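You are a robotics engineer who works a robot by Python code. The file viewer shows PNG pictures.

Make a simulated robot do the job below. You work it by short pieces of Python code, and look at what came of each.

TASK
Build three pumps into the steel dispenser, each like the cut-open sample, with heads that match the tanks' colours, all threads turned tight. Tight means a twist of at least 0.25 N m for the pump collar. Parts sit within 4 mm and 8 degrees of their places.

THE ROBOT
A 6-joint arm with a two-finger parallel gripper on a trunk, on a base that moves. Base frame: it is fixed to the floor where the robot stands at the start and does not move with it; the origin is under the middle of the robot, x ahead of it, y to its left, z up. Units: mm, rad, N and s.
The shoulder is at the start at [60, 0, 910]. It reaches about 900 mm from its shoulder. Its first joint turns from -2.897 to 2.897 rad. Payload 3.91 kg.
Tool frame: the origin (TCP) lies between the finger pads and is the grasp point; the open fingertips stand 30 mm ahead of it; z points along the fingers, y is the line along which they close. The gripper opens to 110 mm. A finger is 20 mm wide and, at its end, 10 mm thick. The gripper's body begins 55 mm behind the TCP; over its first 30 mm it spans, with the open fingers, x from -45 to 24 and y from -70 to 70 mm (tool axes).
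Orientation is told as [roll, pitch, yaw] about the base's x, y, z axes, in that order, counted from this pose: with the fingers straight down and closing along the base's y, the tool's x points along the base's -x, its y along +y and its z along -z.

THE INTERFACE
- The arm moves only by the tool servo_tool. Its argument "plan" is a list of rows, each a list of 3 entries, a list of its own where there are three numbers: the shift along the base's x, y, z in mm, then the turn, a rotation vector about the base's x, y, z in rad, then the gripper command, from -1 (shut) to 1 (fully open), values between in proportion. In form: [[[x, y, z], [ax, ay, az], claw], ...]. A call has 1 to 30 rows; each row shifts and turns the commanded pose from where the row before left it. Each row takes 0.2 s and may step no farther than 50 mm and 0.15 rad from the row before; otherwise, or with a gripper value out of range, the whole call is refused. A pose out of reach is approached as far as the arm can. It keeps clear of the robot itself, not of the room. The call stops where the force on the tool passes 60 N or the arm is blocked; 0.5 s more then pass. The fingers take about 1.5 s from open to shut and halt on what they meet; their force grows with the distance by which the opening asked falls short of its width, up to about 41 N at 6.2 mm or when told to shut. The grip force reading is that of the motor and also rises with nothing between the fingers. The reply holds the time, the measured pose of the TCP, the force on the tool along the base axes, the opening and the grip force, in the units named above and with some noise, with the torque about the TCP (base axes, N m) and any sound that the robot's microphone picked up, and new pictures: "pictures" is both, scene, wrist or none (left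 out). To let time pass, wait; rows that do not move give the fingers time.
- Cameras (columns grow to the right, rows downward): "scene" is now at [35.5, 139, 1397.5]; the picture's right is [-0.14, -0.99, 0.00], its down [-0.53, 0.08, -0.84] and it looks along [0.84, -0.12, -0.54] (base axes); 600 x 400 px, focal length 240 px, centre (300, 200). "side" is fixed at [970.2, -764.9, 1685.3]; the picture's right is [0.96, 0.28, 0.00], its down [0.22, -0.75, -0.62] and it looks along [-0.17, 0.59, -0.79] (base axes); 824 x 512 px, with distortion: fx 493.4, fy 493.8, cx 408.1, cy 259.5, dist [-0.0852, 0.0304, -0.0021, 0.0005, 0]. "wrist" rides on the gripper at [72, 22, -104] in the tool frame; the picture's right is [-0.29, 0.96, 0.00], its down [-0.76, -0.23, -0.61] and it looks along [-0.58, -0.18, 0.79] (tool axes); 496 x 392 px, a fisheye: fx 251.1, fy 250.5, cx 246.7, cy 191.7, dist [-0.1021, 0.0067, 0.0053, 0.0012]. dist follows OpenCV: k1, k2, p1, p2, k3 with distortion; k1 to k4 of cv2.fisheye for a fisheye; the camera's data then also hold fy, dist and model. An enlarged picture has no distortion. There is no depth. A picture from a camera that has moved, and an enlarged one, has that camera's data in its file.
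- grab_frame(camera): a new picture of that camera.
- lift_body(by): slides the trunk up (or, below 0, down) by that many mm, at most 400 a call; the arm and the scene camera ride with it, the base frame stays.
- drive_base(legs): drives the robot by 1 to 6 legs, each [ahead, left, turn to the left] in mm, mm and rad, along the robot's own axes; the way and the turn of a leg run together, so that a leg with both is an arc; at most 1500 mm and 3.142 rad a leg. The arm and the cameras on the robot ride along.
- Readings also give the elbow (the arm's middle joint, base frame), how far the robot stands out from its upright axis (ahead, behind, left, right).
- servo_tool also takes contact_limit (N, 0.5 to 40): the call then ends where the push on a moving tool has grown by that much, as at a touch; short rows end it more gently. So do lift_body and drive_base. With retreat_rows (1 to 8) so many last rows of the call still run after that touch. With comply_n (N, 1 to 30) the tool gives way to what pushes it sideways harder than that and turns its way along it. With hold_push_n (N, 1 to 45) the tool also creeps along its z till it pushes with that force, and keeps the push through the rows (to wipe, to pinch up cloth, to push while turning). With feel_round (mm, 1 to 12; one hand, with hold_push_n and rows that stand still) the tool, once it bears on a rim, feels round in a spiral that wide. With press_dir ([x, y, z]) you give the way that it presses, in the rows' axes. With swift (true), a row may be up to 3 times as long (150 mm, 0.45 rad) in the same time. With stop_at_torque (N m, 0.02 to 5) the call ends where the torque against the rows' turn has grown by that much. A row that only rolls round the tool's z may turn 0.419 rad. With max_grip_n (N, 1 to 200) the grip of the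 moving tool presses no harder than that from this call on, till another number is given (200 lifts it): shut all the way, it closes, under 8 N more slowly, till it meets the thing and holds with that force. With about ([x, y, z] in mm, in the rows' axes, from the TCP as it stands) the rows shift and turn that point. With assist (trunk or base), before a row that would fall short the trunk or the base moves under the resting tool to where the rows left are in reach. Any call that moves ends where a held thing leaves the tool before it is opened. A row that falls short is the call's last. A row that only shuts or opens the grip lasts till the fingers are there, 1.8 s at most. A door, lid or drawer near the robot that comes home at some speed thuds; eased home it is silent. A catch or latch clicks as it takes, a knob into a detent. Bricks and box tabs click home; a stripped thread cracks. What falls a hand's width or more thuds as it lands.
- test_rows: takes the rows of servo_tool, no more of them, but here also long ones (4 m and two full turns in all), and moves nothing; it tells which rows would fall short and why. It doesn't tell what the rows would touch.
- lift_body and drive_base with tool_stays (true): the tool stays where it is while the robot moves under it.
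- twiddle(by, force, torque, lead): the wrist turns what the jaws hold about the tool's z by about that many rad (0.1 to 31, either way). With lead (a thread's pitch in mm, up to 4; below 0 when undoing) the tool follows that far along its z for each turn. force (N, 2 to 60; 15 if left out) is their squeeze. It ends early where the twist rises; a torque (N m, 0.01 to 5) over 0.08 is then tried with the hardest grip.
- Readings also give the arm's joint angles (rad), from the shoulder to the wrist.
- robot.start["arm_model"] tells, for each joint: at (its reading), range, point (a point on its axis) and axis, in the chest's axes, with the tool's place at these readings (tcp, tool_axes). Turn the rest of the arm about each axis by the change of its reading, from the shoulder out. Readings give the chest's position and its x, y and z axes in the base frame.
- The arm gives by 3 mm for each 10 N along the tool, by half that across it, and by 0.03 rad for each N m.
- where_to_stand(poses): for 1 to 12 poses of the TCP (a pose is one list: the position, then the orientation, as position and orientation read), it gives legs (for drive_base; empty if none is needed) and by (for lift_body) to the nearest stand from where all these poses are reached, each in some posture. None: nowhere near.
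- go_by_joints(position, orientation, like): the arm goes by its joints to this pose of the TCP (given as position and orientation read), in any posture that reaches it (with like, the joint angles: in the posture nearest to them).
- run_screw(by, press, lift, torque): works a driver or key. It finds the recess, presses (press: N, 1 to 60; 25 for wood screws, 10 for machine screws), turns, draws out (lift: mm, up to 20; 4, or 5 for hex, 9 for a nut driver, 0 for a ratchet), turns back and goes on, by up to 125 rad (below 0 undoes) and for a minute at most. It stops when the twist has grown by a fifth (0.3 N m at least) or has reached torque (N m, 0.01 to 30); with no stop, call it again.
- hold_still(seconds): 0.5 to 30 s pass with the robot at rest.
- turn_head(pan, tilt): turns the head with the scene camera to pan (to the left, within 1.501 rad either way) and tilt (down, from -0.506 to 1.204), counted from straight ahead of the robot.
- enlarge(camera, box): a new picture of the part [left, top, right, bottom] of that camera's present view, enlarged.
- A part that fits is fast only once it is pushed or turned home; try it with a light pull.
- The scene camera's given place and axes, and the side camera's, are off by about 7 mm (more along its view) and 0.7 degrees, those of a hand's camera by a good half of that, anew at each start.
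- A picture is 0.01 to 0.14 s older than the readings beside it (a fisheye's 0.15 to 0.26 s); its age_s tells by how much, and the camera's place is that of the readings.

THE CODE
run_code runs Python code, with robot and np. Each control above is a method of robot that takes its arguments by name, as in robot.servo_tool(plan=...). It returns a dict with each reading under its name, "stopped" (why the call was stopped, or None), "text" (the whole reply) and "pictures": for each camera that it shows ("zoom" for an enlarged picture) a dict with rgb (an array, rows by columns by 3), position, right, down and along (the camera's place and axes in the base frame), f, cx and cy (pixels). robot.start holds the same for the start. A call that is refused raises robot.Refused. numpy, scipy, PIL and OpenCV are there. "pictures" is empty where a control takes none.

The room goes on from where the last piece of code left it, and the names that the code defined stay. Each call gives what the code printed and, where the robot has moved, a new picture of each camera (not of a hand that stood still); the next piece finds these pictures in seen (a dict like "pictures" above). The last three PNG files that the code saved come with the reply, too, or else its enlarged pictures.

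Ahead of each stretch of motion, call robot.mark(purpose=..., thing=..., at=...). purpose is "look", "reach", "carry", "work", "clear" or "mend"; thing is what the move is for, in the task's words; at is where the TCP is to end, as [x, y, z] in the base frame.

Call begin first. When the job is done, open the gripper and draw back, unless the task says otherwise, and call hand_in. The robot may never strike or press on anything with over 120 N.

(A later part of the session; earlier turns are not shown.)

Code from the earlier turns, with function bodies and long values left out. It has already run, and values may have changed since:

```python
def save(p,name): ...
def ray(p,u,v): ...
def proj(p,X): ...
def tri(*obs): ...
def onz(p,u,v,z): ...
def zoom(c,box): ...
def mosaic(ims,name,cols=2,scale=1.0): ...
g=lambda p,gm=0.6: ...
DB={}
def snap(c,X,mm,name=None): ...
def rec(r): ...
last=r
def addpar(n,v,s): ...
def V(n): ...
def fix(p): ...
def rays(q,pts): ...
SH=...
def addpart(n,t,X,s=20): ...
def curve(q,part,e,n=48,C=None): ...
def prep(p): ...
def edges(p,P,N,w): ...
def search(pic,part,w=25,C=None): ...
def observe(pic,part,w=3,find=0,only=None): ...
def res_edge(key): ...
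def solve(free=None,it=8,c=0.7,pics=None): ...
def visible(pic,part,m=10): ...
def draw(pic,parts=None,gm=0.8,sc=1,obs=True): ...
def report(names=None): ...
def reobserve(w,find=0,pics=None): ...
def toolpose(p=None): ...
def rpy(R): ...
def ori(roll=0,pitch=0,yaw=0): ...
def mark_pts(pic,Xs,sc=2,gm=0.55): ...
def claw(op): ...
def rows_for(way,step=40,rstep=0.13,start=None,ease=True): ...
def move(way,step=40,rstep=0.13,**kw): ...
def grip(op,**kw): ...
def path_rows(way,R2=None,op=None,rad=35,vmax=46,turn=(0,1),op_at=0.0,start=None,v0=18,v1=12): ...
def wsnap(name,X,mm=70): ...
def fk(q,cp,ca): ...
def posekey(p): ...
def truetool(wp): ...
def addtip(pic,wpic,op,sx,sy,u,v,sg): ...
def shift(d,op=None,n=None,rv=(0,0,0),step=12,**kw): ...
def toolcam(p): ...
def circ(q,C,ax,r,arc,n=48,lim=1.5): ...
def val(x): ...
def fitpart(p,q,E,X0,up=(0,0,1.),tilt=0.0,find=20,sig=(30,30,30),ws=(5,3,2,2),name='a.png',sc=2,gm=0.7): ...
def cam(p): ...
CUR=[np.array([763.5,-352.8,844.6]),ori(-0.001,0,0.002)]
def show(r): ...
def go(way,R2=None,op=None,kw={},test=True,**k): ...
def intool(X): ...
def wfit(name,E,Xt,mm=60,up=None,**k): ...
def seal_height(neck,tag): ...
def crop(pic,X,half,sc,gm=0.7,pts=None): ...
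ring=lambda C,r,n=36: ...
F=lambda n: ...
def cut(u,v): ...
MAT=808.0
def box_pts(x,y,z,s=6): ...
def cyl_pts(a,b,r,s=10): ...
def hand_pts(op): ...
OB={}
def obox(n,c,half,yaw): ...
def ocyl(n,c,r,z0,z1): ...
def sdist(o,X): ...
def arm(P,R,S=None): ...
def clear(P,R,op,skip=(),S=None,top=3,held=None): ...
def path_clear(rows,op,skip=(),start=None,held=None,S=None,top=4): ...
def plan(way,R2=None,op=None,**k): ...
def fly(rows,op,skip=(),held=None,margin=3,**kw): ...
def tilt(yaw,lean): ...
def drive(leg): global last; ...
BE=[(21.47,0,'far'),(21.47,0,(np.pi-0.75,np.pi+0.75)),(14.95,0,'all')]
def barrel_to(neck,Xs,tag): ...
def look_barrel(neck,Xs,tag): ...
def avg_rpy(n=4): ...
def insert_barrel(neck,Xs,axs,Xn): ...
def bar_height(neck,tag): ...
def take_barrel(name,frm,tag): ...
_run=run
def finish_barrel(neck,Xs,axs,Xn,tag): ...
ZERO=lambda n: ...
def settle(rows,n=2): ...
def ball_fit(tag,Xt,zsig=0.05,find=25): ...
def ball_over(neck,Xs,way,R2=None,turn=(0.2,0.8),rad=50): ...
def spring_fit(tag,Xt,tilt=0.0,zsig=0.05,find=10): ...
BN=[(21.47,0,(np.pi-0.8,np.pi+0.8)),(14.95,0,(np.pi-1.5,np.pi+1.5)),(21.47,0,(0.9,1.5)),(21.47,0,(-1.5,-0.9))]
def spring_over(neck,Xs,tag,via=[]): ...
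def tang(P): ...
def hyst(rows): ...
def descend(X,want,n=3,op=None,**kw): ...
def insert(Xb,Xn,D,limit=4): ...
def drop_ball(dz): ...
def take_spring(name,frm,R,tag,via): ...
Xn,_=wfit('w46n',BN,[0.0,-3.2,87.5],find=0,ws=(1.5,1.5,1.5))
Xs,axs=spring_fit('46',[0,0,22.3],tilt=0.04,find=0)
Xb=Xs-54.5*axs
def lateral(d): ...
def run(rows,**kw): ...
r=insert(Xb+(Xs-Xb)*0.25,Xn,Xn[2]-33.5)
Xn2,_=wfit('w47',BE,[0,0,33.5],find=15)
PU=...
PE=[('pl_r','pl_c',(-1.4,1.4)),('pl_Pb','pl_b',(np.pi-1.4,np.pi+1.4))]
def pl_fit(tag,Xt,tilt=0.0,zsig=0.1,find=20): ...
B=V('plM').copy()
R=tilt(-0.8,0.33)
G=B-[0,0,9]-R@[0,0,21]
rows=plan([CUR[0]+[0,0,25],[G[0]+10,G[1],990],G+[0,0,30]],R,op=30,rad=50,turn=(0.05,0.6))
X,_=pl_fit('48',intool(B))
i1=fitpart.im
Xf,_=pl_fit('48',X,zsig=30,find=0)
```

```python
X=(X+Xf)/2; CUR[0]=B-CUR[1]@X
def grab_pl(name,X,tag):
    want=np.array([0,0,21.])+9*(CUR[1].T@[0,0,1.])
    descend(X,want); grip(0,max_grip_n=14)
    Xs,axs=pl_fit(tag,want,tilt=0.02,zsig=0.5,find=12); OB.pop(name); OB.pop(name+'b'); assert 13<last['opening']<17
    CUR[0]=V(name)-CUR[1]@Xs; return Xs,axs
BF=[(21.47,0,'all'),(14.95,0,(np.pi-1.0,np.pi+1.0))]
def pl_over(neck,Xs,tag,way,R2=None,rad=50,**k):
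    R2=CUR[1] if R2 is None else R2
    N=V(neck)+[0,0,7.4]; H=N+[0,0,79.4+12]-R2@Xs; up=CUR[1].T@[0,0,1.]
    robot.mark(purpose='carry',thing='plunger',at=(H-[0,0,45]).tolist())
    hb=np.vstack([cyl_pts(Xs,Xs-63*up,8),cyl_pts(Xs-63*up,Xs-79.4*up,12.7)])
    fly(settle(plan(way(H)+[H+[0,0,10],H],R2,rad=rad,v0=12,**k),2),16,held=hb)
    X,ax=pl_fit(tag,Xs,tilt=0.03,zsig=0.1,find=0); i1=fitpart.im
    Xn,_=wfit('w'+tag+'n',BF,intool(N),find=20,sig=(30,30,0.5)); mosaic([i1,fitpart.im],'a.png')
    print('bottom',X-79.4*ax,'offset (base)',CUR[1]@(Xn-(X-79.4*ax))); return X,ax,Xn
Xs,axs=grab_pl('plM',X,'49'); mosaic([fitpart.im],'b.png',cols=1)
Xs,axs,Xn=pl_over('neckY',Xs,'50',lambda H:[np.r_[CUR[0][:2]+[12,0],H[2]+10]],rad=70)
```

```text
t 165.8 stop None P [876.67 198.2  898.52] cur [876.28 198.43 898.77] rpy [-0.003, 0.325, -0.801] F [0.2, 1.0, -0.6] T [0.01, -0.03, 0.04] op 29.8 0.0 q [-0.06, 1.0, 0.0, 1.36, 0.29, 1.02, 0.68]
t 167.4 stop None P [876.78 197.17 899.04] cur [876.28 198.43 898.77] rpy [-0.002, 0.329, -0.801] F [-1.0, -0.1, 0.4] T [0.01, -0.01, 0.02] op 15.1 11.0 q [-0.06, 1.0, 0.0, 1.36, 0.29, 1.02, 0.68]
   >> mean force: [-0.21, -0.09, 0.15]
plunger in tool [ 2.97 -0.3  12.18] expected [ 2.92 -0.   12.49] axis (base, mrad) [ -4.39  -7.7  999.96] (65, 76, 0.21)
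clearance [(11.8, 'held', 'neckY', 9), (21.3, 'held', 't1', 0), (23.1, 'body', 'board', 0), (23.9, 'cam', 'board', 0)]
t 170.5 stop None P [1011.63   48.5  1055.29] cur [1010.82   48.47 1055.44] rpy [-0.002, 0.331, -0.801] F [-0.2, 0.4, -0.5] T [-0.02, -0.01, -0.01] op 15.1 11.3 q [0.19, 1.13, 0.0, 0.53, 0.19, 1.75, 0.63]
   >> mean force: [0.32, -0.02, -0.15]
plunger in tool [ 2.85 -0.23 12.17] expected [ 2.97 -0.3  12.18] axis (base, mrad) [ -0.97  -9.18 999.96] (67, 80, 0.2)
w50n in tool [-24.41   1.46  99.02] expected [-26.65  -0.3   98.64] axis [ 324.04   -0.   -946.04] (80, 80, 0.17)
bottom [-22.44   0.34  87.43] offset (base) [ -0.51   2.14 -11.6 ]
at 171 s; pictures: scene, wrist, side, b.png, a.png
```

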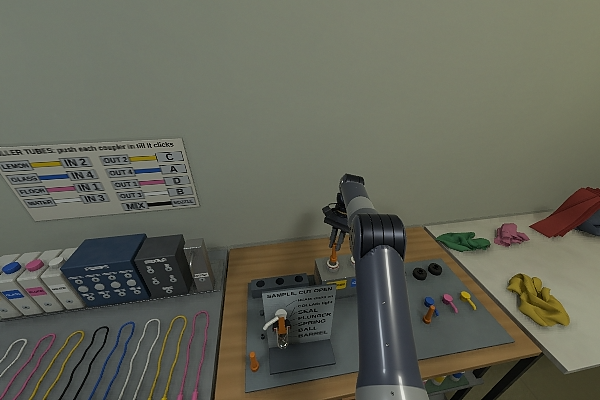

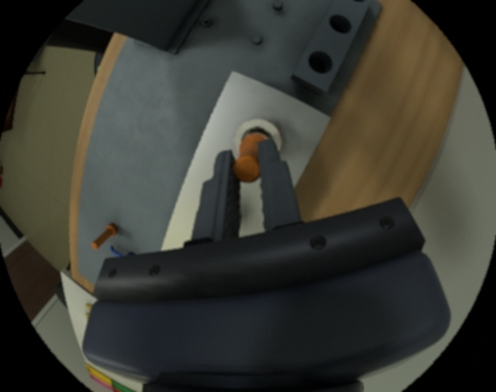

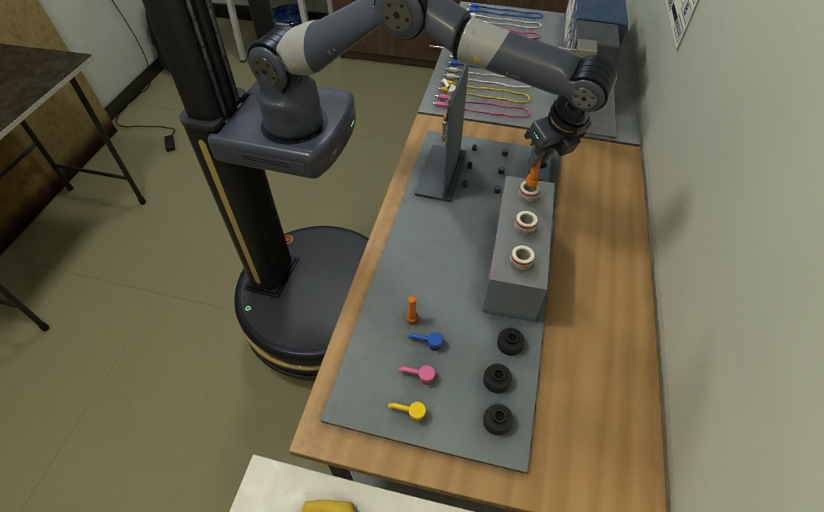

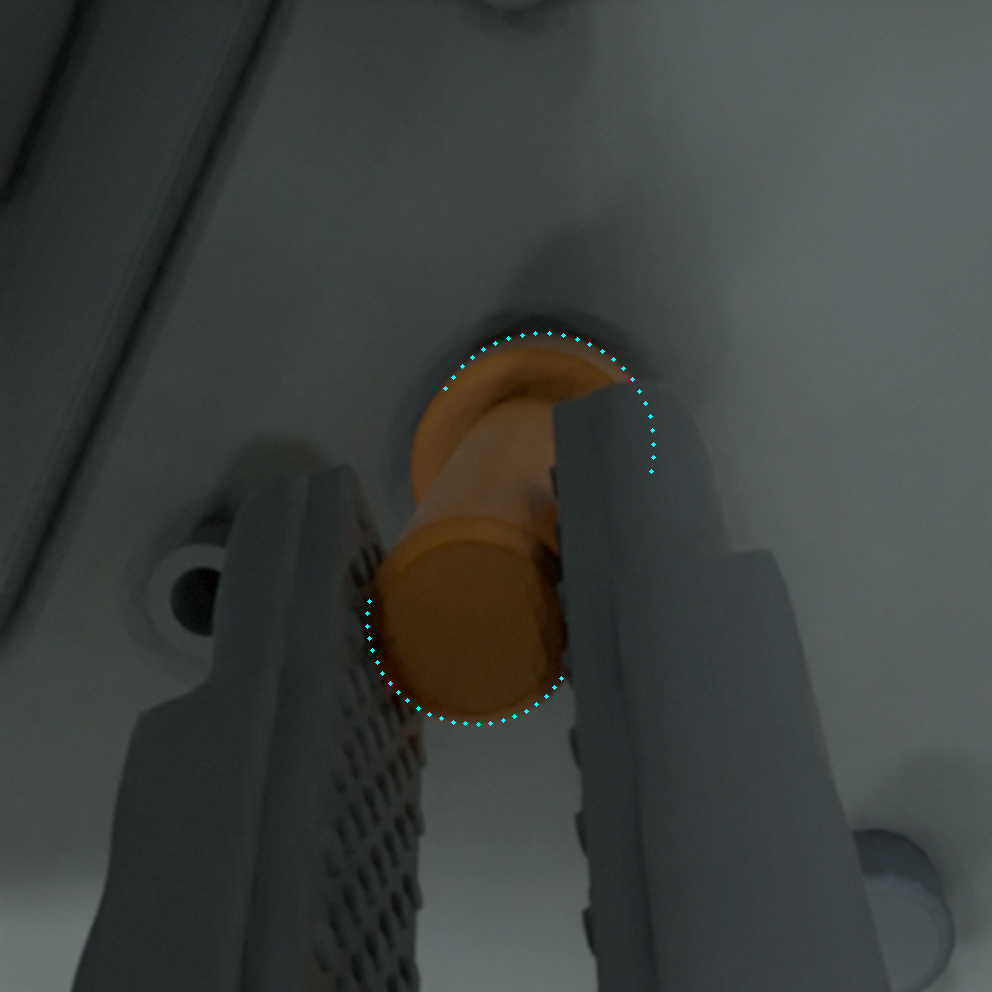

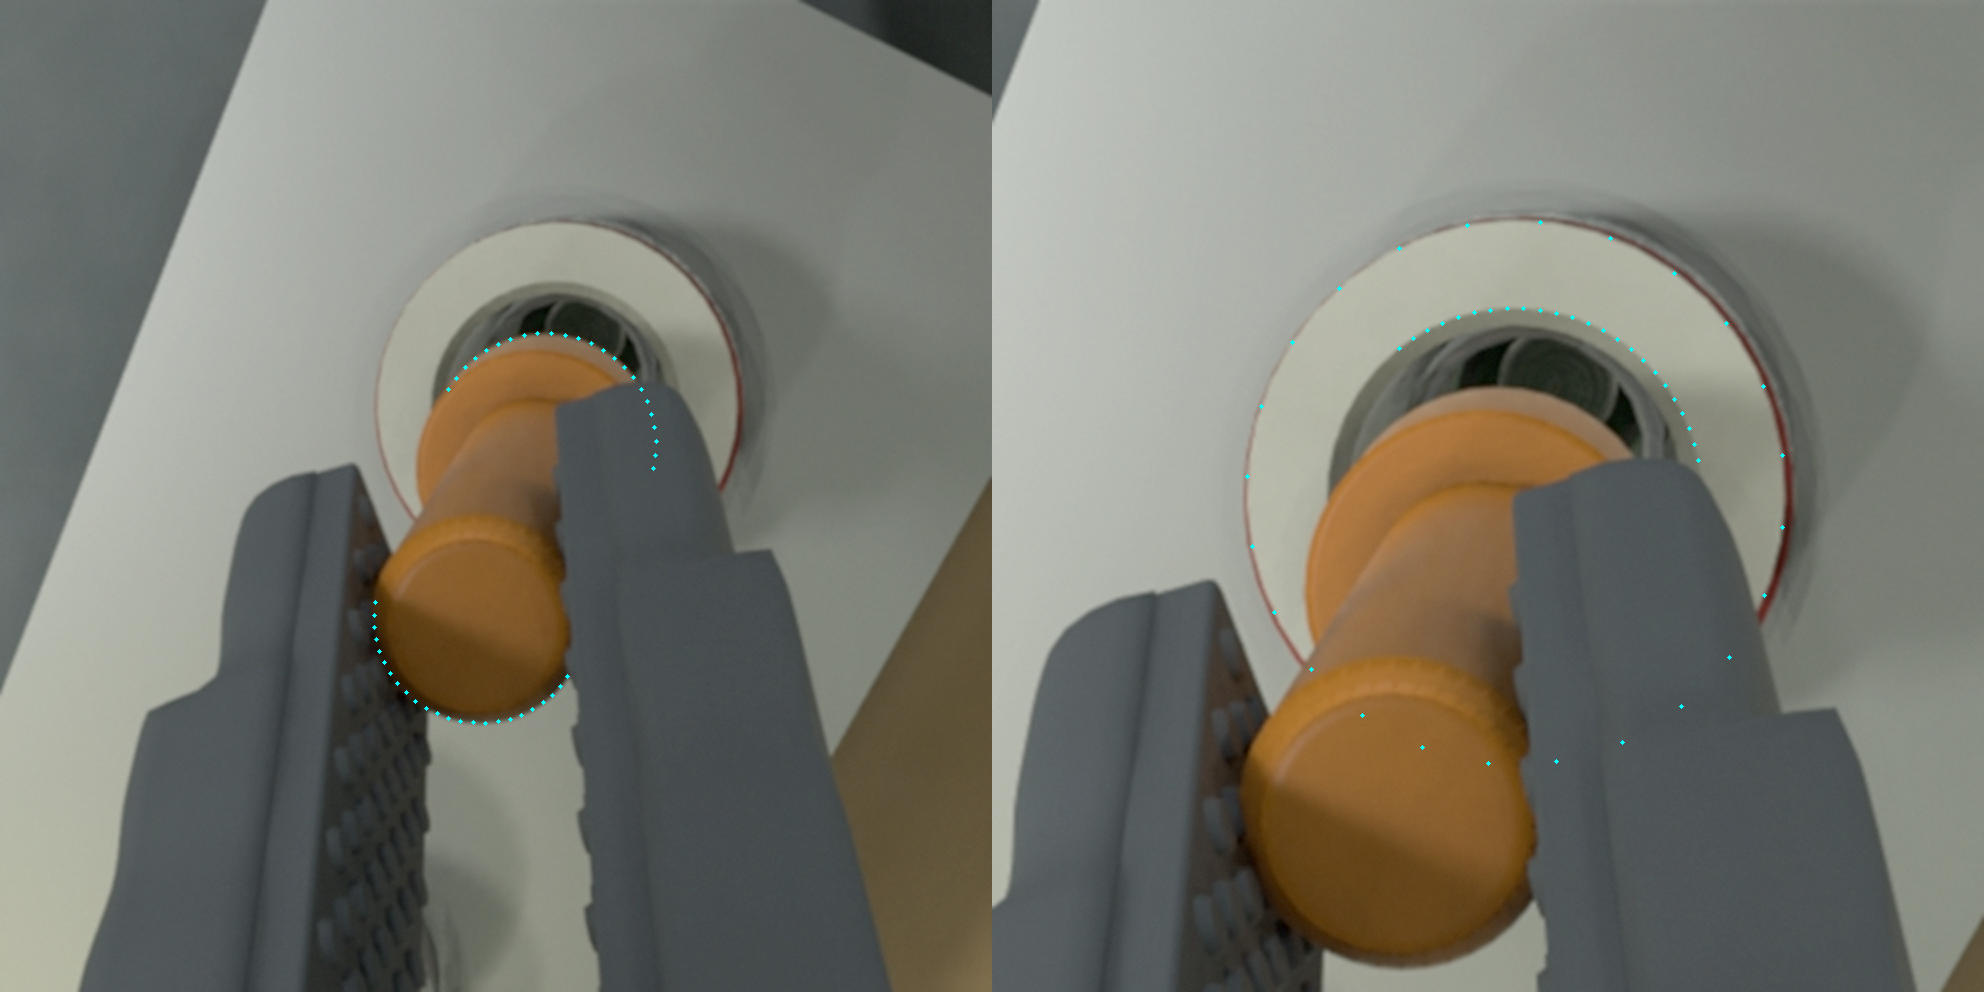

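```python
def pl_height(neck,tag):
    top=V(neck)+[0,0,7.4+45.6]; snap('side',top-[0,0,20],60,'s'+tag); snap('scene',top-[0,0,20],60,'c'+tag)
    mosaic([crop('s'+tag,top-[0,0,20],130,3,pts=ring(top,7.8,16)),crop('c'+tag,top-[0,0,20],78,5,pts=ring(top,7.8,16))],'b.png')
def pl_in(neck,Xs,axs,Xn,tag):
    Xb=Xs-79.4*axs; D=-(CUR[1]@(Xn-Xb))[2]+33.5
    CUR[0]=V(neck)+[0,0,7.4]-CUR[1]@Xn
    r=insert(Xb,Xn,D,limit=6); return r
r=pl_in('neckY',Xs,axs,Xn,'51')
X,ax=pl_fit('51',Xs,tilt=0.0,zsig=0.1,find=0); mosaic([fitpart.im],'a.png',cols=1); pl_height('neckY','51')
```

```text
offset [-0.51  2.14] commanded [-0.62  1.31]
t 172.7 stop None P [1010.07   50.62 1010.51] cur [1010.51   46.94 1009.97] rpy [-0.003, 0.331, -0.802] F [-0.3, -0.5, -0.4] T [0.0, -0.01, 0.04] op 15.1 11.4 q [0.18, 1.17, 0.0, 0.59, 0.19, 1.65, 0.61]
plunger in tool [ 2.85 -0.21 12.16] expected [ 2.85 -0.23 12.17] axis (base, mrad) [  -0.   -0. 1000.] (42, 54, 0.33)
at 173 s; pictures: scene, wrist, side, a.png, b.png
```

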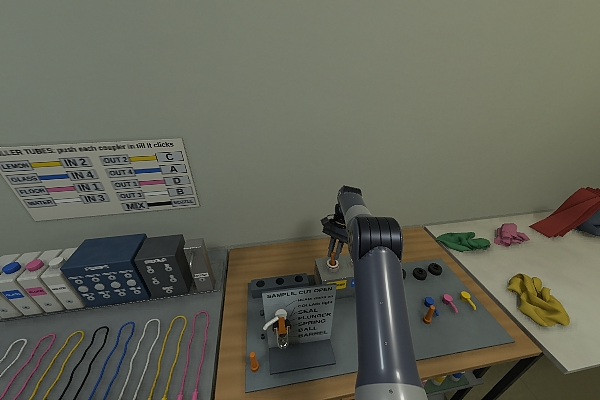

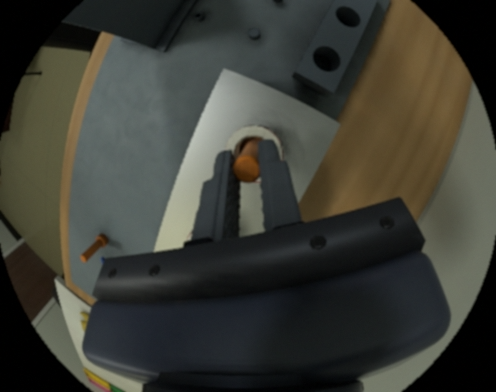

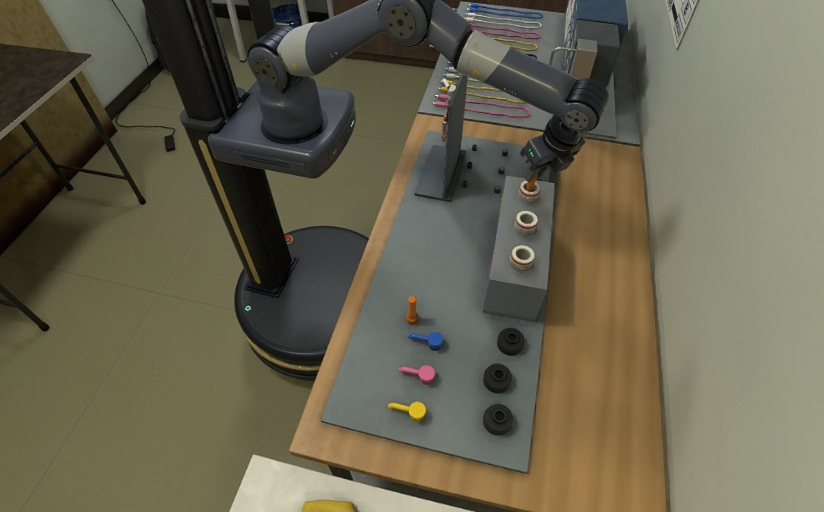

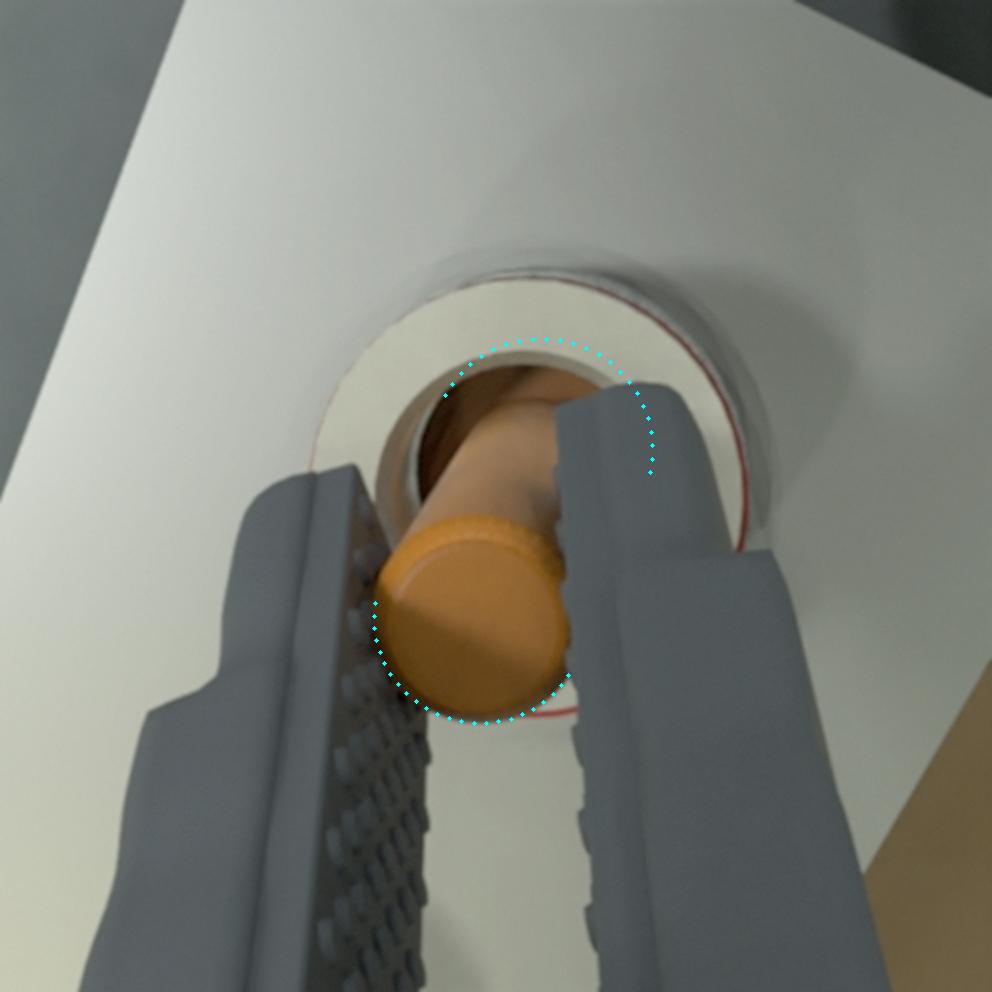

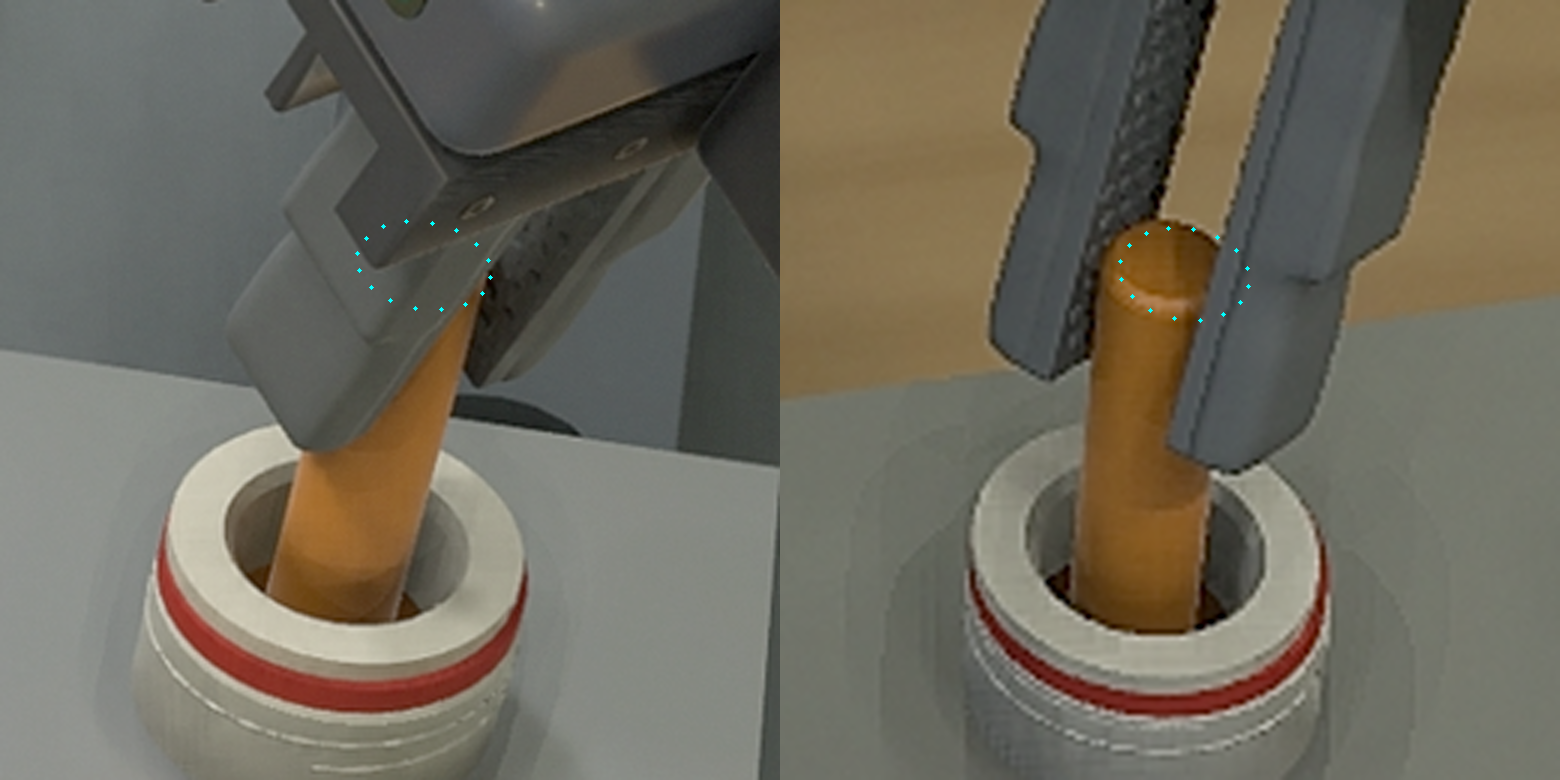

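```python
robot.mark(purpose='clear',thing='plunger',at=CUR[0].tolist())
run([[[0,0,0],[0,0,0],claw(30)]]*2,max_grip_n=200); pl_height('neckY','52')
CUR[0]=CUR[0]+[0,1.8,0]
ocyl('stemY',V('neckY'),9,950,1001)
B=V('plL').copy()
for yaw,lean in [(-1.0,-0.4),(-1.2,-0.35),(-1.4,-0.3),(-1.4,-0.35),(-1.5,-0.35),(-1.4,-0.4)]:
    R=tilt(yaw,lean); print(yaw,lean,clear(B-[0,0,9]-R@[0,0,21],R,30,skip=['plL','plLb'],top=3))
R=tilt(-1.4,-0.36); G=B-[0,0,9]-R@[0,0,21]
rows=plan([CUR[0]+[0,0,45],[900,385,1040],[G[0],G[1]+25,985],G+[0,4,30]],R,op=30,rad=60,turn=(0.06,0.6))
print(len(rows),path_clear(rows,30,skip=['plL','stemY']),robot.test_rows(plan=rows[:30])['text'])
```

```text
t 173.6 stop None P [1010.05   50.29 1010.91] cur [1010.51   46.94 1009.97] rpy [-0.004, 0.332, -0.802] F [-0.5, 0.3, 0.2] T [-0.03, 0.06, -0.02] op 30.0 0.0 q [0.18, 1.17, 0.0, 0.59, 0.19, 1.66, 0.61]
   >> mean force: [-0.11, -0.06, 0.1]
-1.0 -0.4 [(29.4, 'body', 'spout'), (44.5, 'wrist', 'spout'), (46.4, 'finger', 'sample')]
-1.2 -0.35 [(28.0, 'body', 'spout'), (41.1, 'wrist', 'spout'), (45.6, 'finger', 'board')]
-1.4 -0.3 [(25.8, 'body', 'spout'), (36.1, 'wrist', 'spout'), (38.7, 'body', 'board')]
-1.4 -0.35 [(31.4, 'body', 'spout'), (41.3, 'finger', 'board'), (43.1, 'wrist', 'spout')]
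-1.5 -0.35 [(32.7, 'body', 'spout'), (39.5, 'finger', 'board'), (41.9, 'body', 'board')]
-1.4 -0.4 [(37.0, 'body', 'spout'), (41.0, 'finger', 'board'), (48.0, 'body', 'board')]
15 [(27.5, 'body', 'spout', 14), (35.7, 'finger', 'neckY', 0), (44.7, 'finger', 'board', 14), (47.6, 'body', 'board', 14)] every row is in reach
at 174 s; pictures: scene, wrist, side, b.png
```

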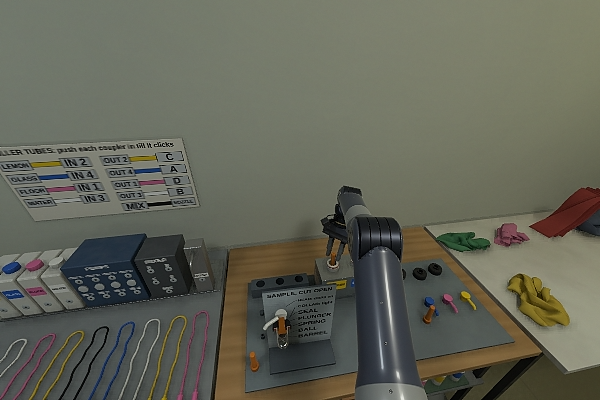

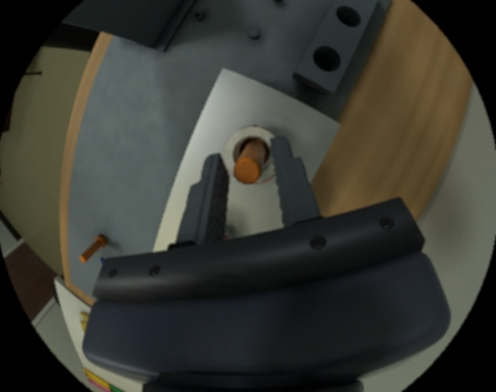

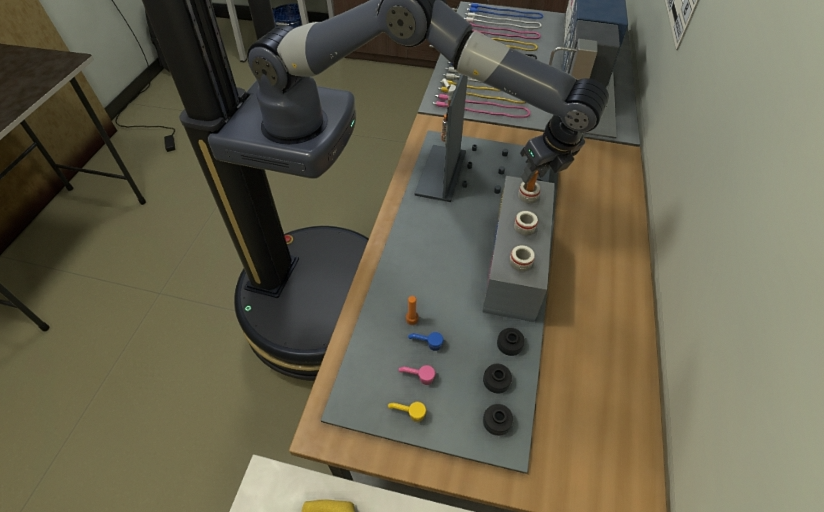

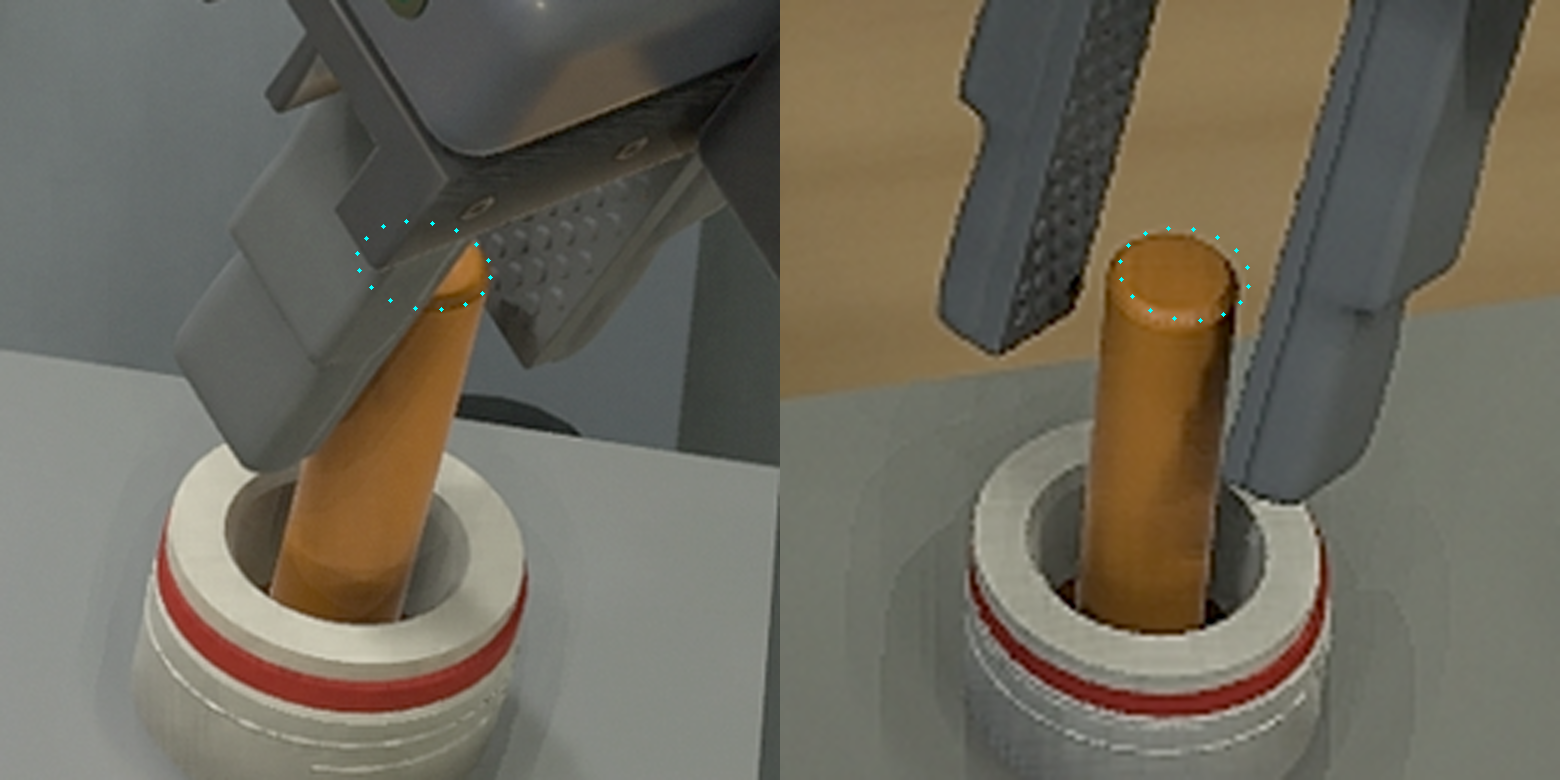

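```python
a=zoom('side',[530,0,650,130]); a['cam']='side'; b=zoom('scene',[130,215,230,310]); b['cam']='scene'; DB['s_f']=a; DB['c_f']=b
mosaic([g(a,.7),g(b,.7)],'a.png')
```

```text
at 174 s; pictures: a.png
```

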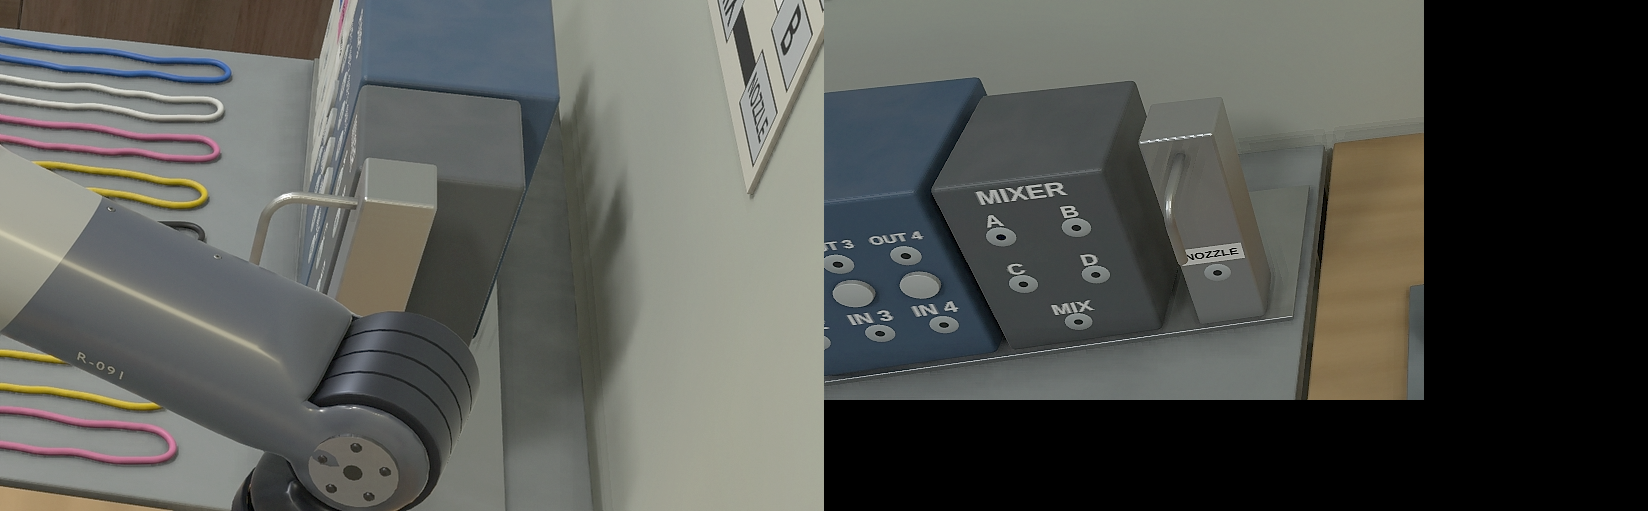

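```python
c=tri((F('s_f'),366,202),(F('c_f'),1213-824,136))[0]; nz=tri((F('s_f'),272,208),(F('c_f'),1168-824,208))[0]; print(c,nz)
obox('filler',[c[0]+70,c[1]+200,(c[2]+800)/2],[75,205,(c[2]-800)/2+5],0.046); obox('nozzle',[nz[0]+30,nz[1],nz[2]-25],[42,10,45],0)
robot.mark(purpose='reach',thing='plunger',at=G.tolist())
rows=plan([CUR[0]+[0,0,62],[900,385,1050],[G[0],G[1]+25,985],G+[0,4,30]],R,op=30,rad=60,turn=(0.08,0.6))
fly(settle(rows,1),30,margin=4)
X,_=pl_fit('53',intool(B),find=30); i1=fitpart.im; Xf,_=pl_fit('53',X,zsig=30,find=0); mosaic([i1,fitpart.im],'a.png')
```

```text
[1059.45  520.45 1035.73] [1000.87  546.14 1012.14]
clearance [(5.7, 'finger', 'stemY', 0), (11.4, 'finger', 'plL', 14), (27.5, 'body', 'spout', 14), (36.1, 'finger', 'neckY', 0)]
t 178.0 stop None P [754.03 359.19 928.1 ] cur [752.89 356.94 928.61] rpy [-0.002, -0.363, -1.395] F [0.2, 0.3, -0.2] T [-0.02, -0.01, 0.01] op 30.0 0.1 q [-0.76, 0.83, 0.0, 1.59, -0.37, 0.96, 2.41]
plunger in tool [ 4.28  0.16 42.03] expected [ 3.71 -0.68 42.04] axis (base, mrad) [  -0.   -0. 1000.] (71, 90, 0.62)
plunger in tool [ 3.37 -0.13 43.85] expected [ 4.28  0.16 42.03] axis (base, mrad) [  -0.    0. 1000.] (87, 96, 0.37)
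at 178 s; pictures: scene, wrist, side, a.png
```

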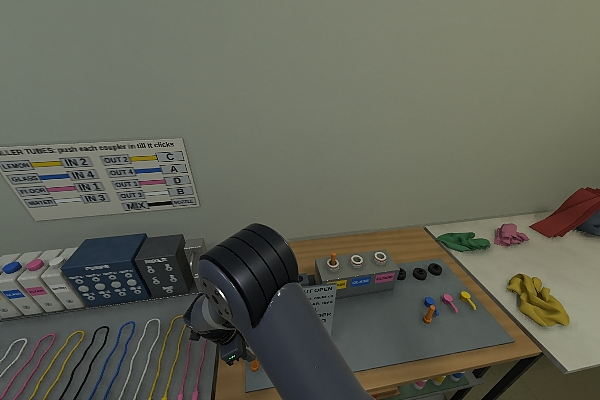

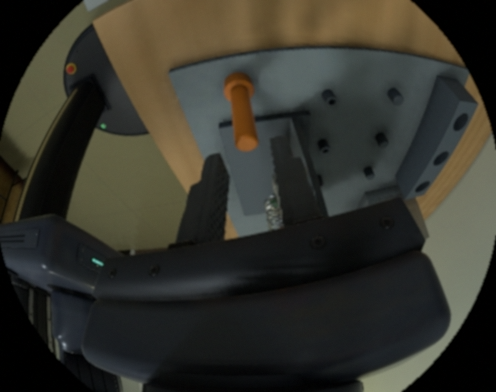

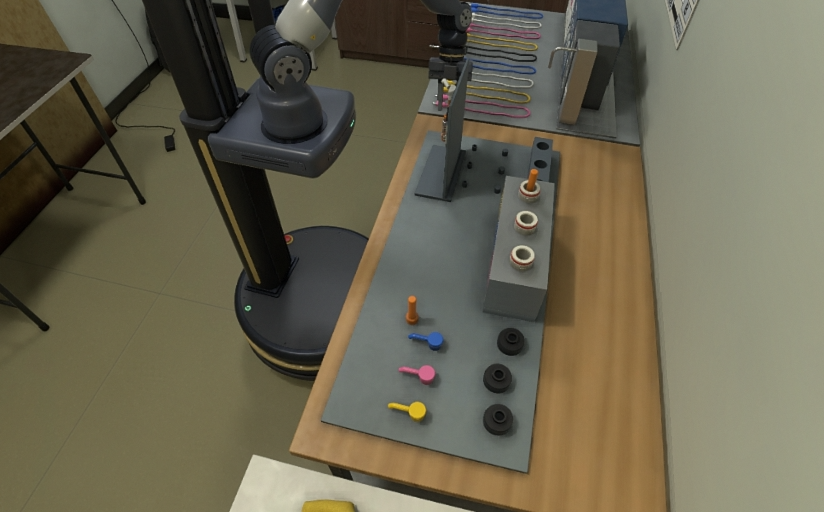

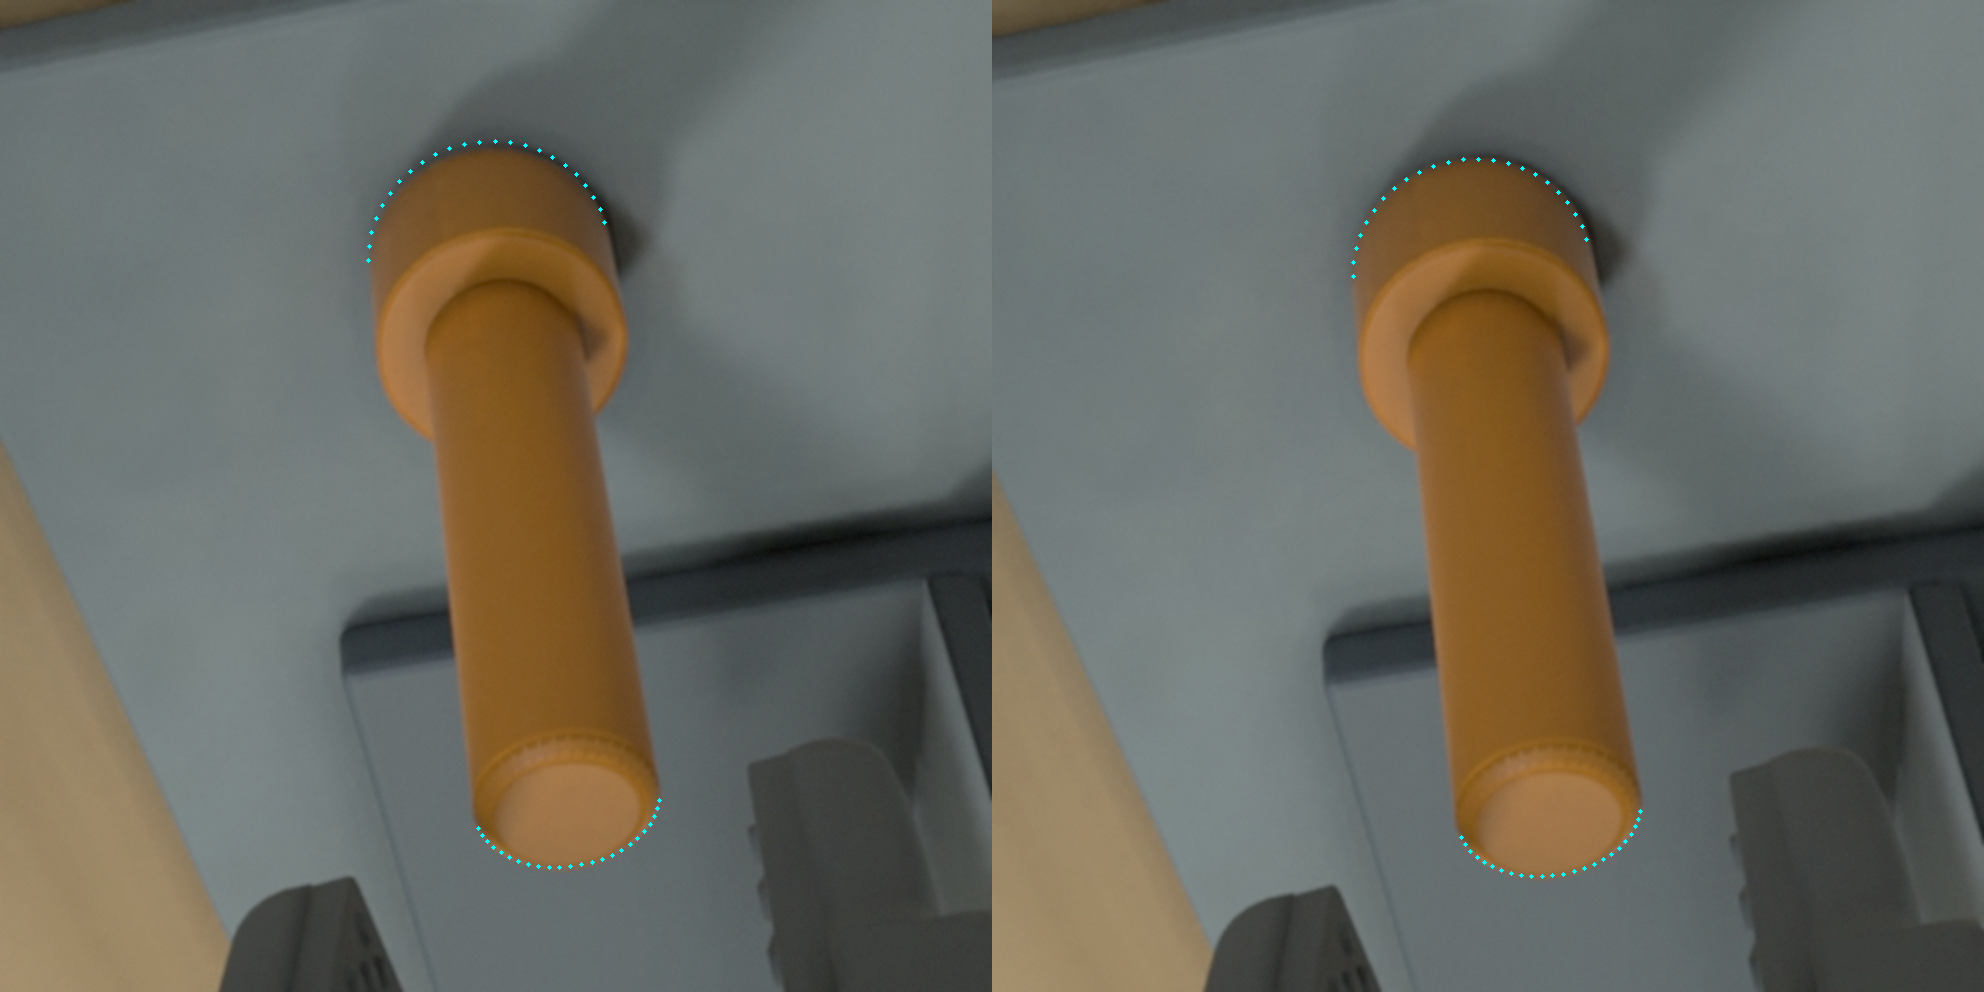

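```python
X=np.array([3.6,0,43.4]); CUR[0]=B-CUR[1]@X
Xs,axs=grab_pl('plL',X,'54'); mosaic([fitpart.im],'b.png',cols=1)
BF=[(21.47,0,(np.pi-0.8,np.pi+0.8)),(14.95,0,(np.pi-1.5,np.pi+1.5)),(21.47,0,(0.8,1.5)),(21.47,0,(-1.5,-0.8))]
Xs,axs,Xn=pl_over('neckB',Xs,'55',lambda H:[CUR[0]+[0,22,90],[885,405,1060],[945,20,H[2]+12]],R2=tilt(-1.0,-0.36),rad=60,turn=(0.6,0.95))
```

```text
t 179.1 stop None P [753.97 355.11 896.27] cur [752.56 353.4  898.61] rpy [-0.002, -0.363, -1.394] F [-0.3, 0.1, 0.2] T [0.01, 0.0, 0.0] op 30.0 0.1 q [-0.75, 0.91, 0.0, 1.59, -0.39, 0.89, 2.44]
t 180.7 stop None P [755.14 354.9  897.46] cur [752.56 353.4  898.61] rpy [-0.006, -0.361, -1.395] F [0.0, -0.2, 1.9] T [-0.03, 0.02, -0.01] op 15.1 11.6 q [-0.75, 0.91, 0.0, 1.59, -0.39, 0.89, 2.44]
   >> mean force: [-0.08, -0.31, 0.39]
plunger in tool [-5.39  0.02 12.4 ] expected [-3.17  0.   12.58] axis (base, mrad) [  4.08 -10.93 999.93] (74, 83, 0.33)
clearance [(11.8, 'held', 'neckB', 17), (32.4, 'body', 'spout', 0), (33.9, 'held', 'neckY', 14), (34.7, 'held', 'foot', 0)]
t 185.5 stop None P [1006.43  -34.89 1054.75] cur [1005.82  -33.68 1054.58] rpy [-0.005, -0.363, -1.001] F [-0.7, -0.4, -0.5] T [0.0, -0.01, 0.03] op 15.1 10.7 q [0.17, 0.84, 0.0, 1.09, -0.32, 0.99, 0.98]
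   >> mean force: [-0.09, 0.04, -0.14]
plunger in tool [-5.2   0.18 12.4 ] expected [-5.39  0.02 12.4 ] axis (base, mrad) [ 11.32  -4.94 999.92] (73, 82, 0.26)
w55n in tool [28.5   1.18 97.29] expected [26.81  0.02 97.94] axis [-352.27   -0.   -935.9 ] (173, 181, 0.18)
bottom [23.53 -0.37 86.41] offset (base) [  0.86   1.53 -11.93]
at 185 s; pictures: scene, wrist, side, b.png, a.png
```

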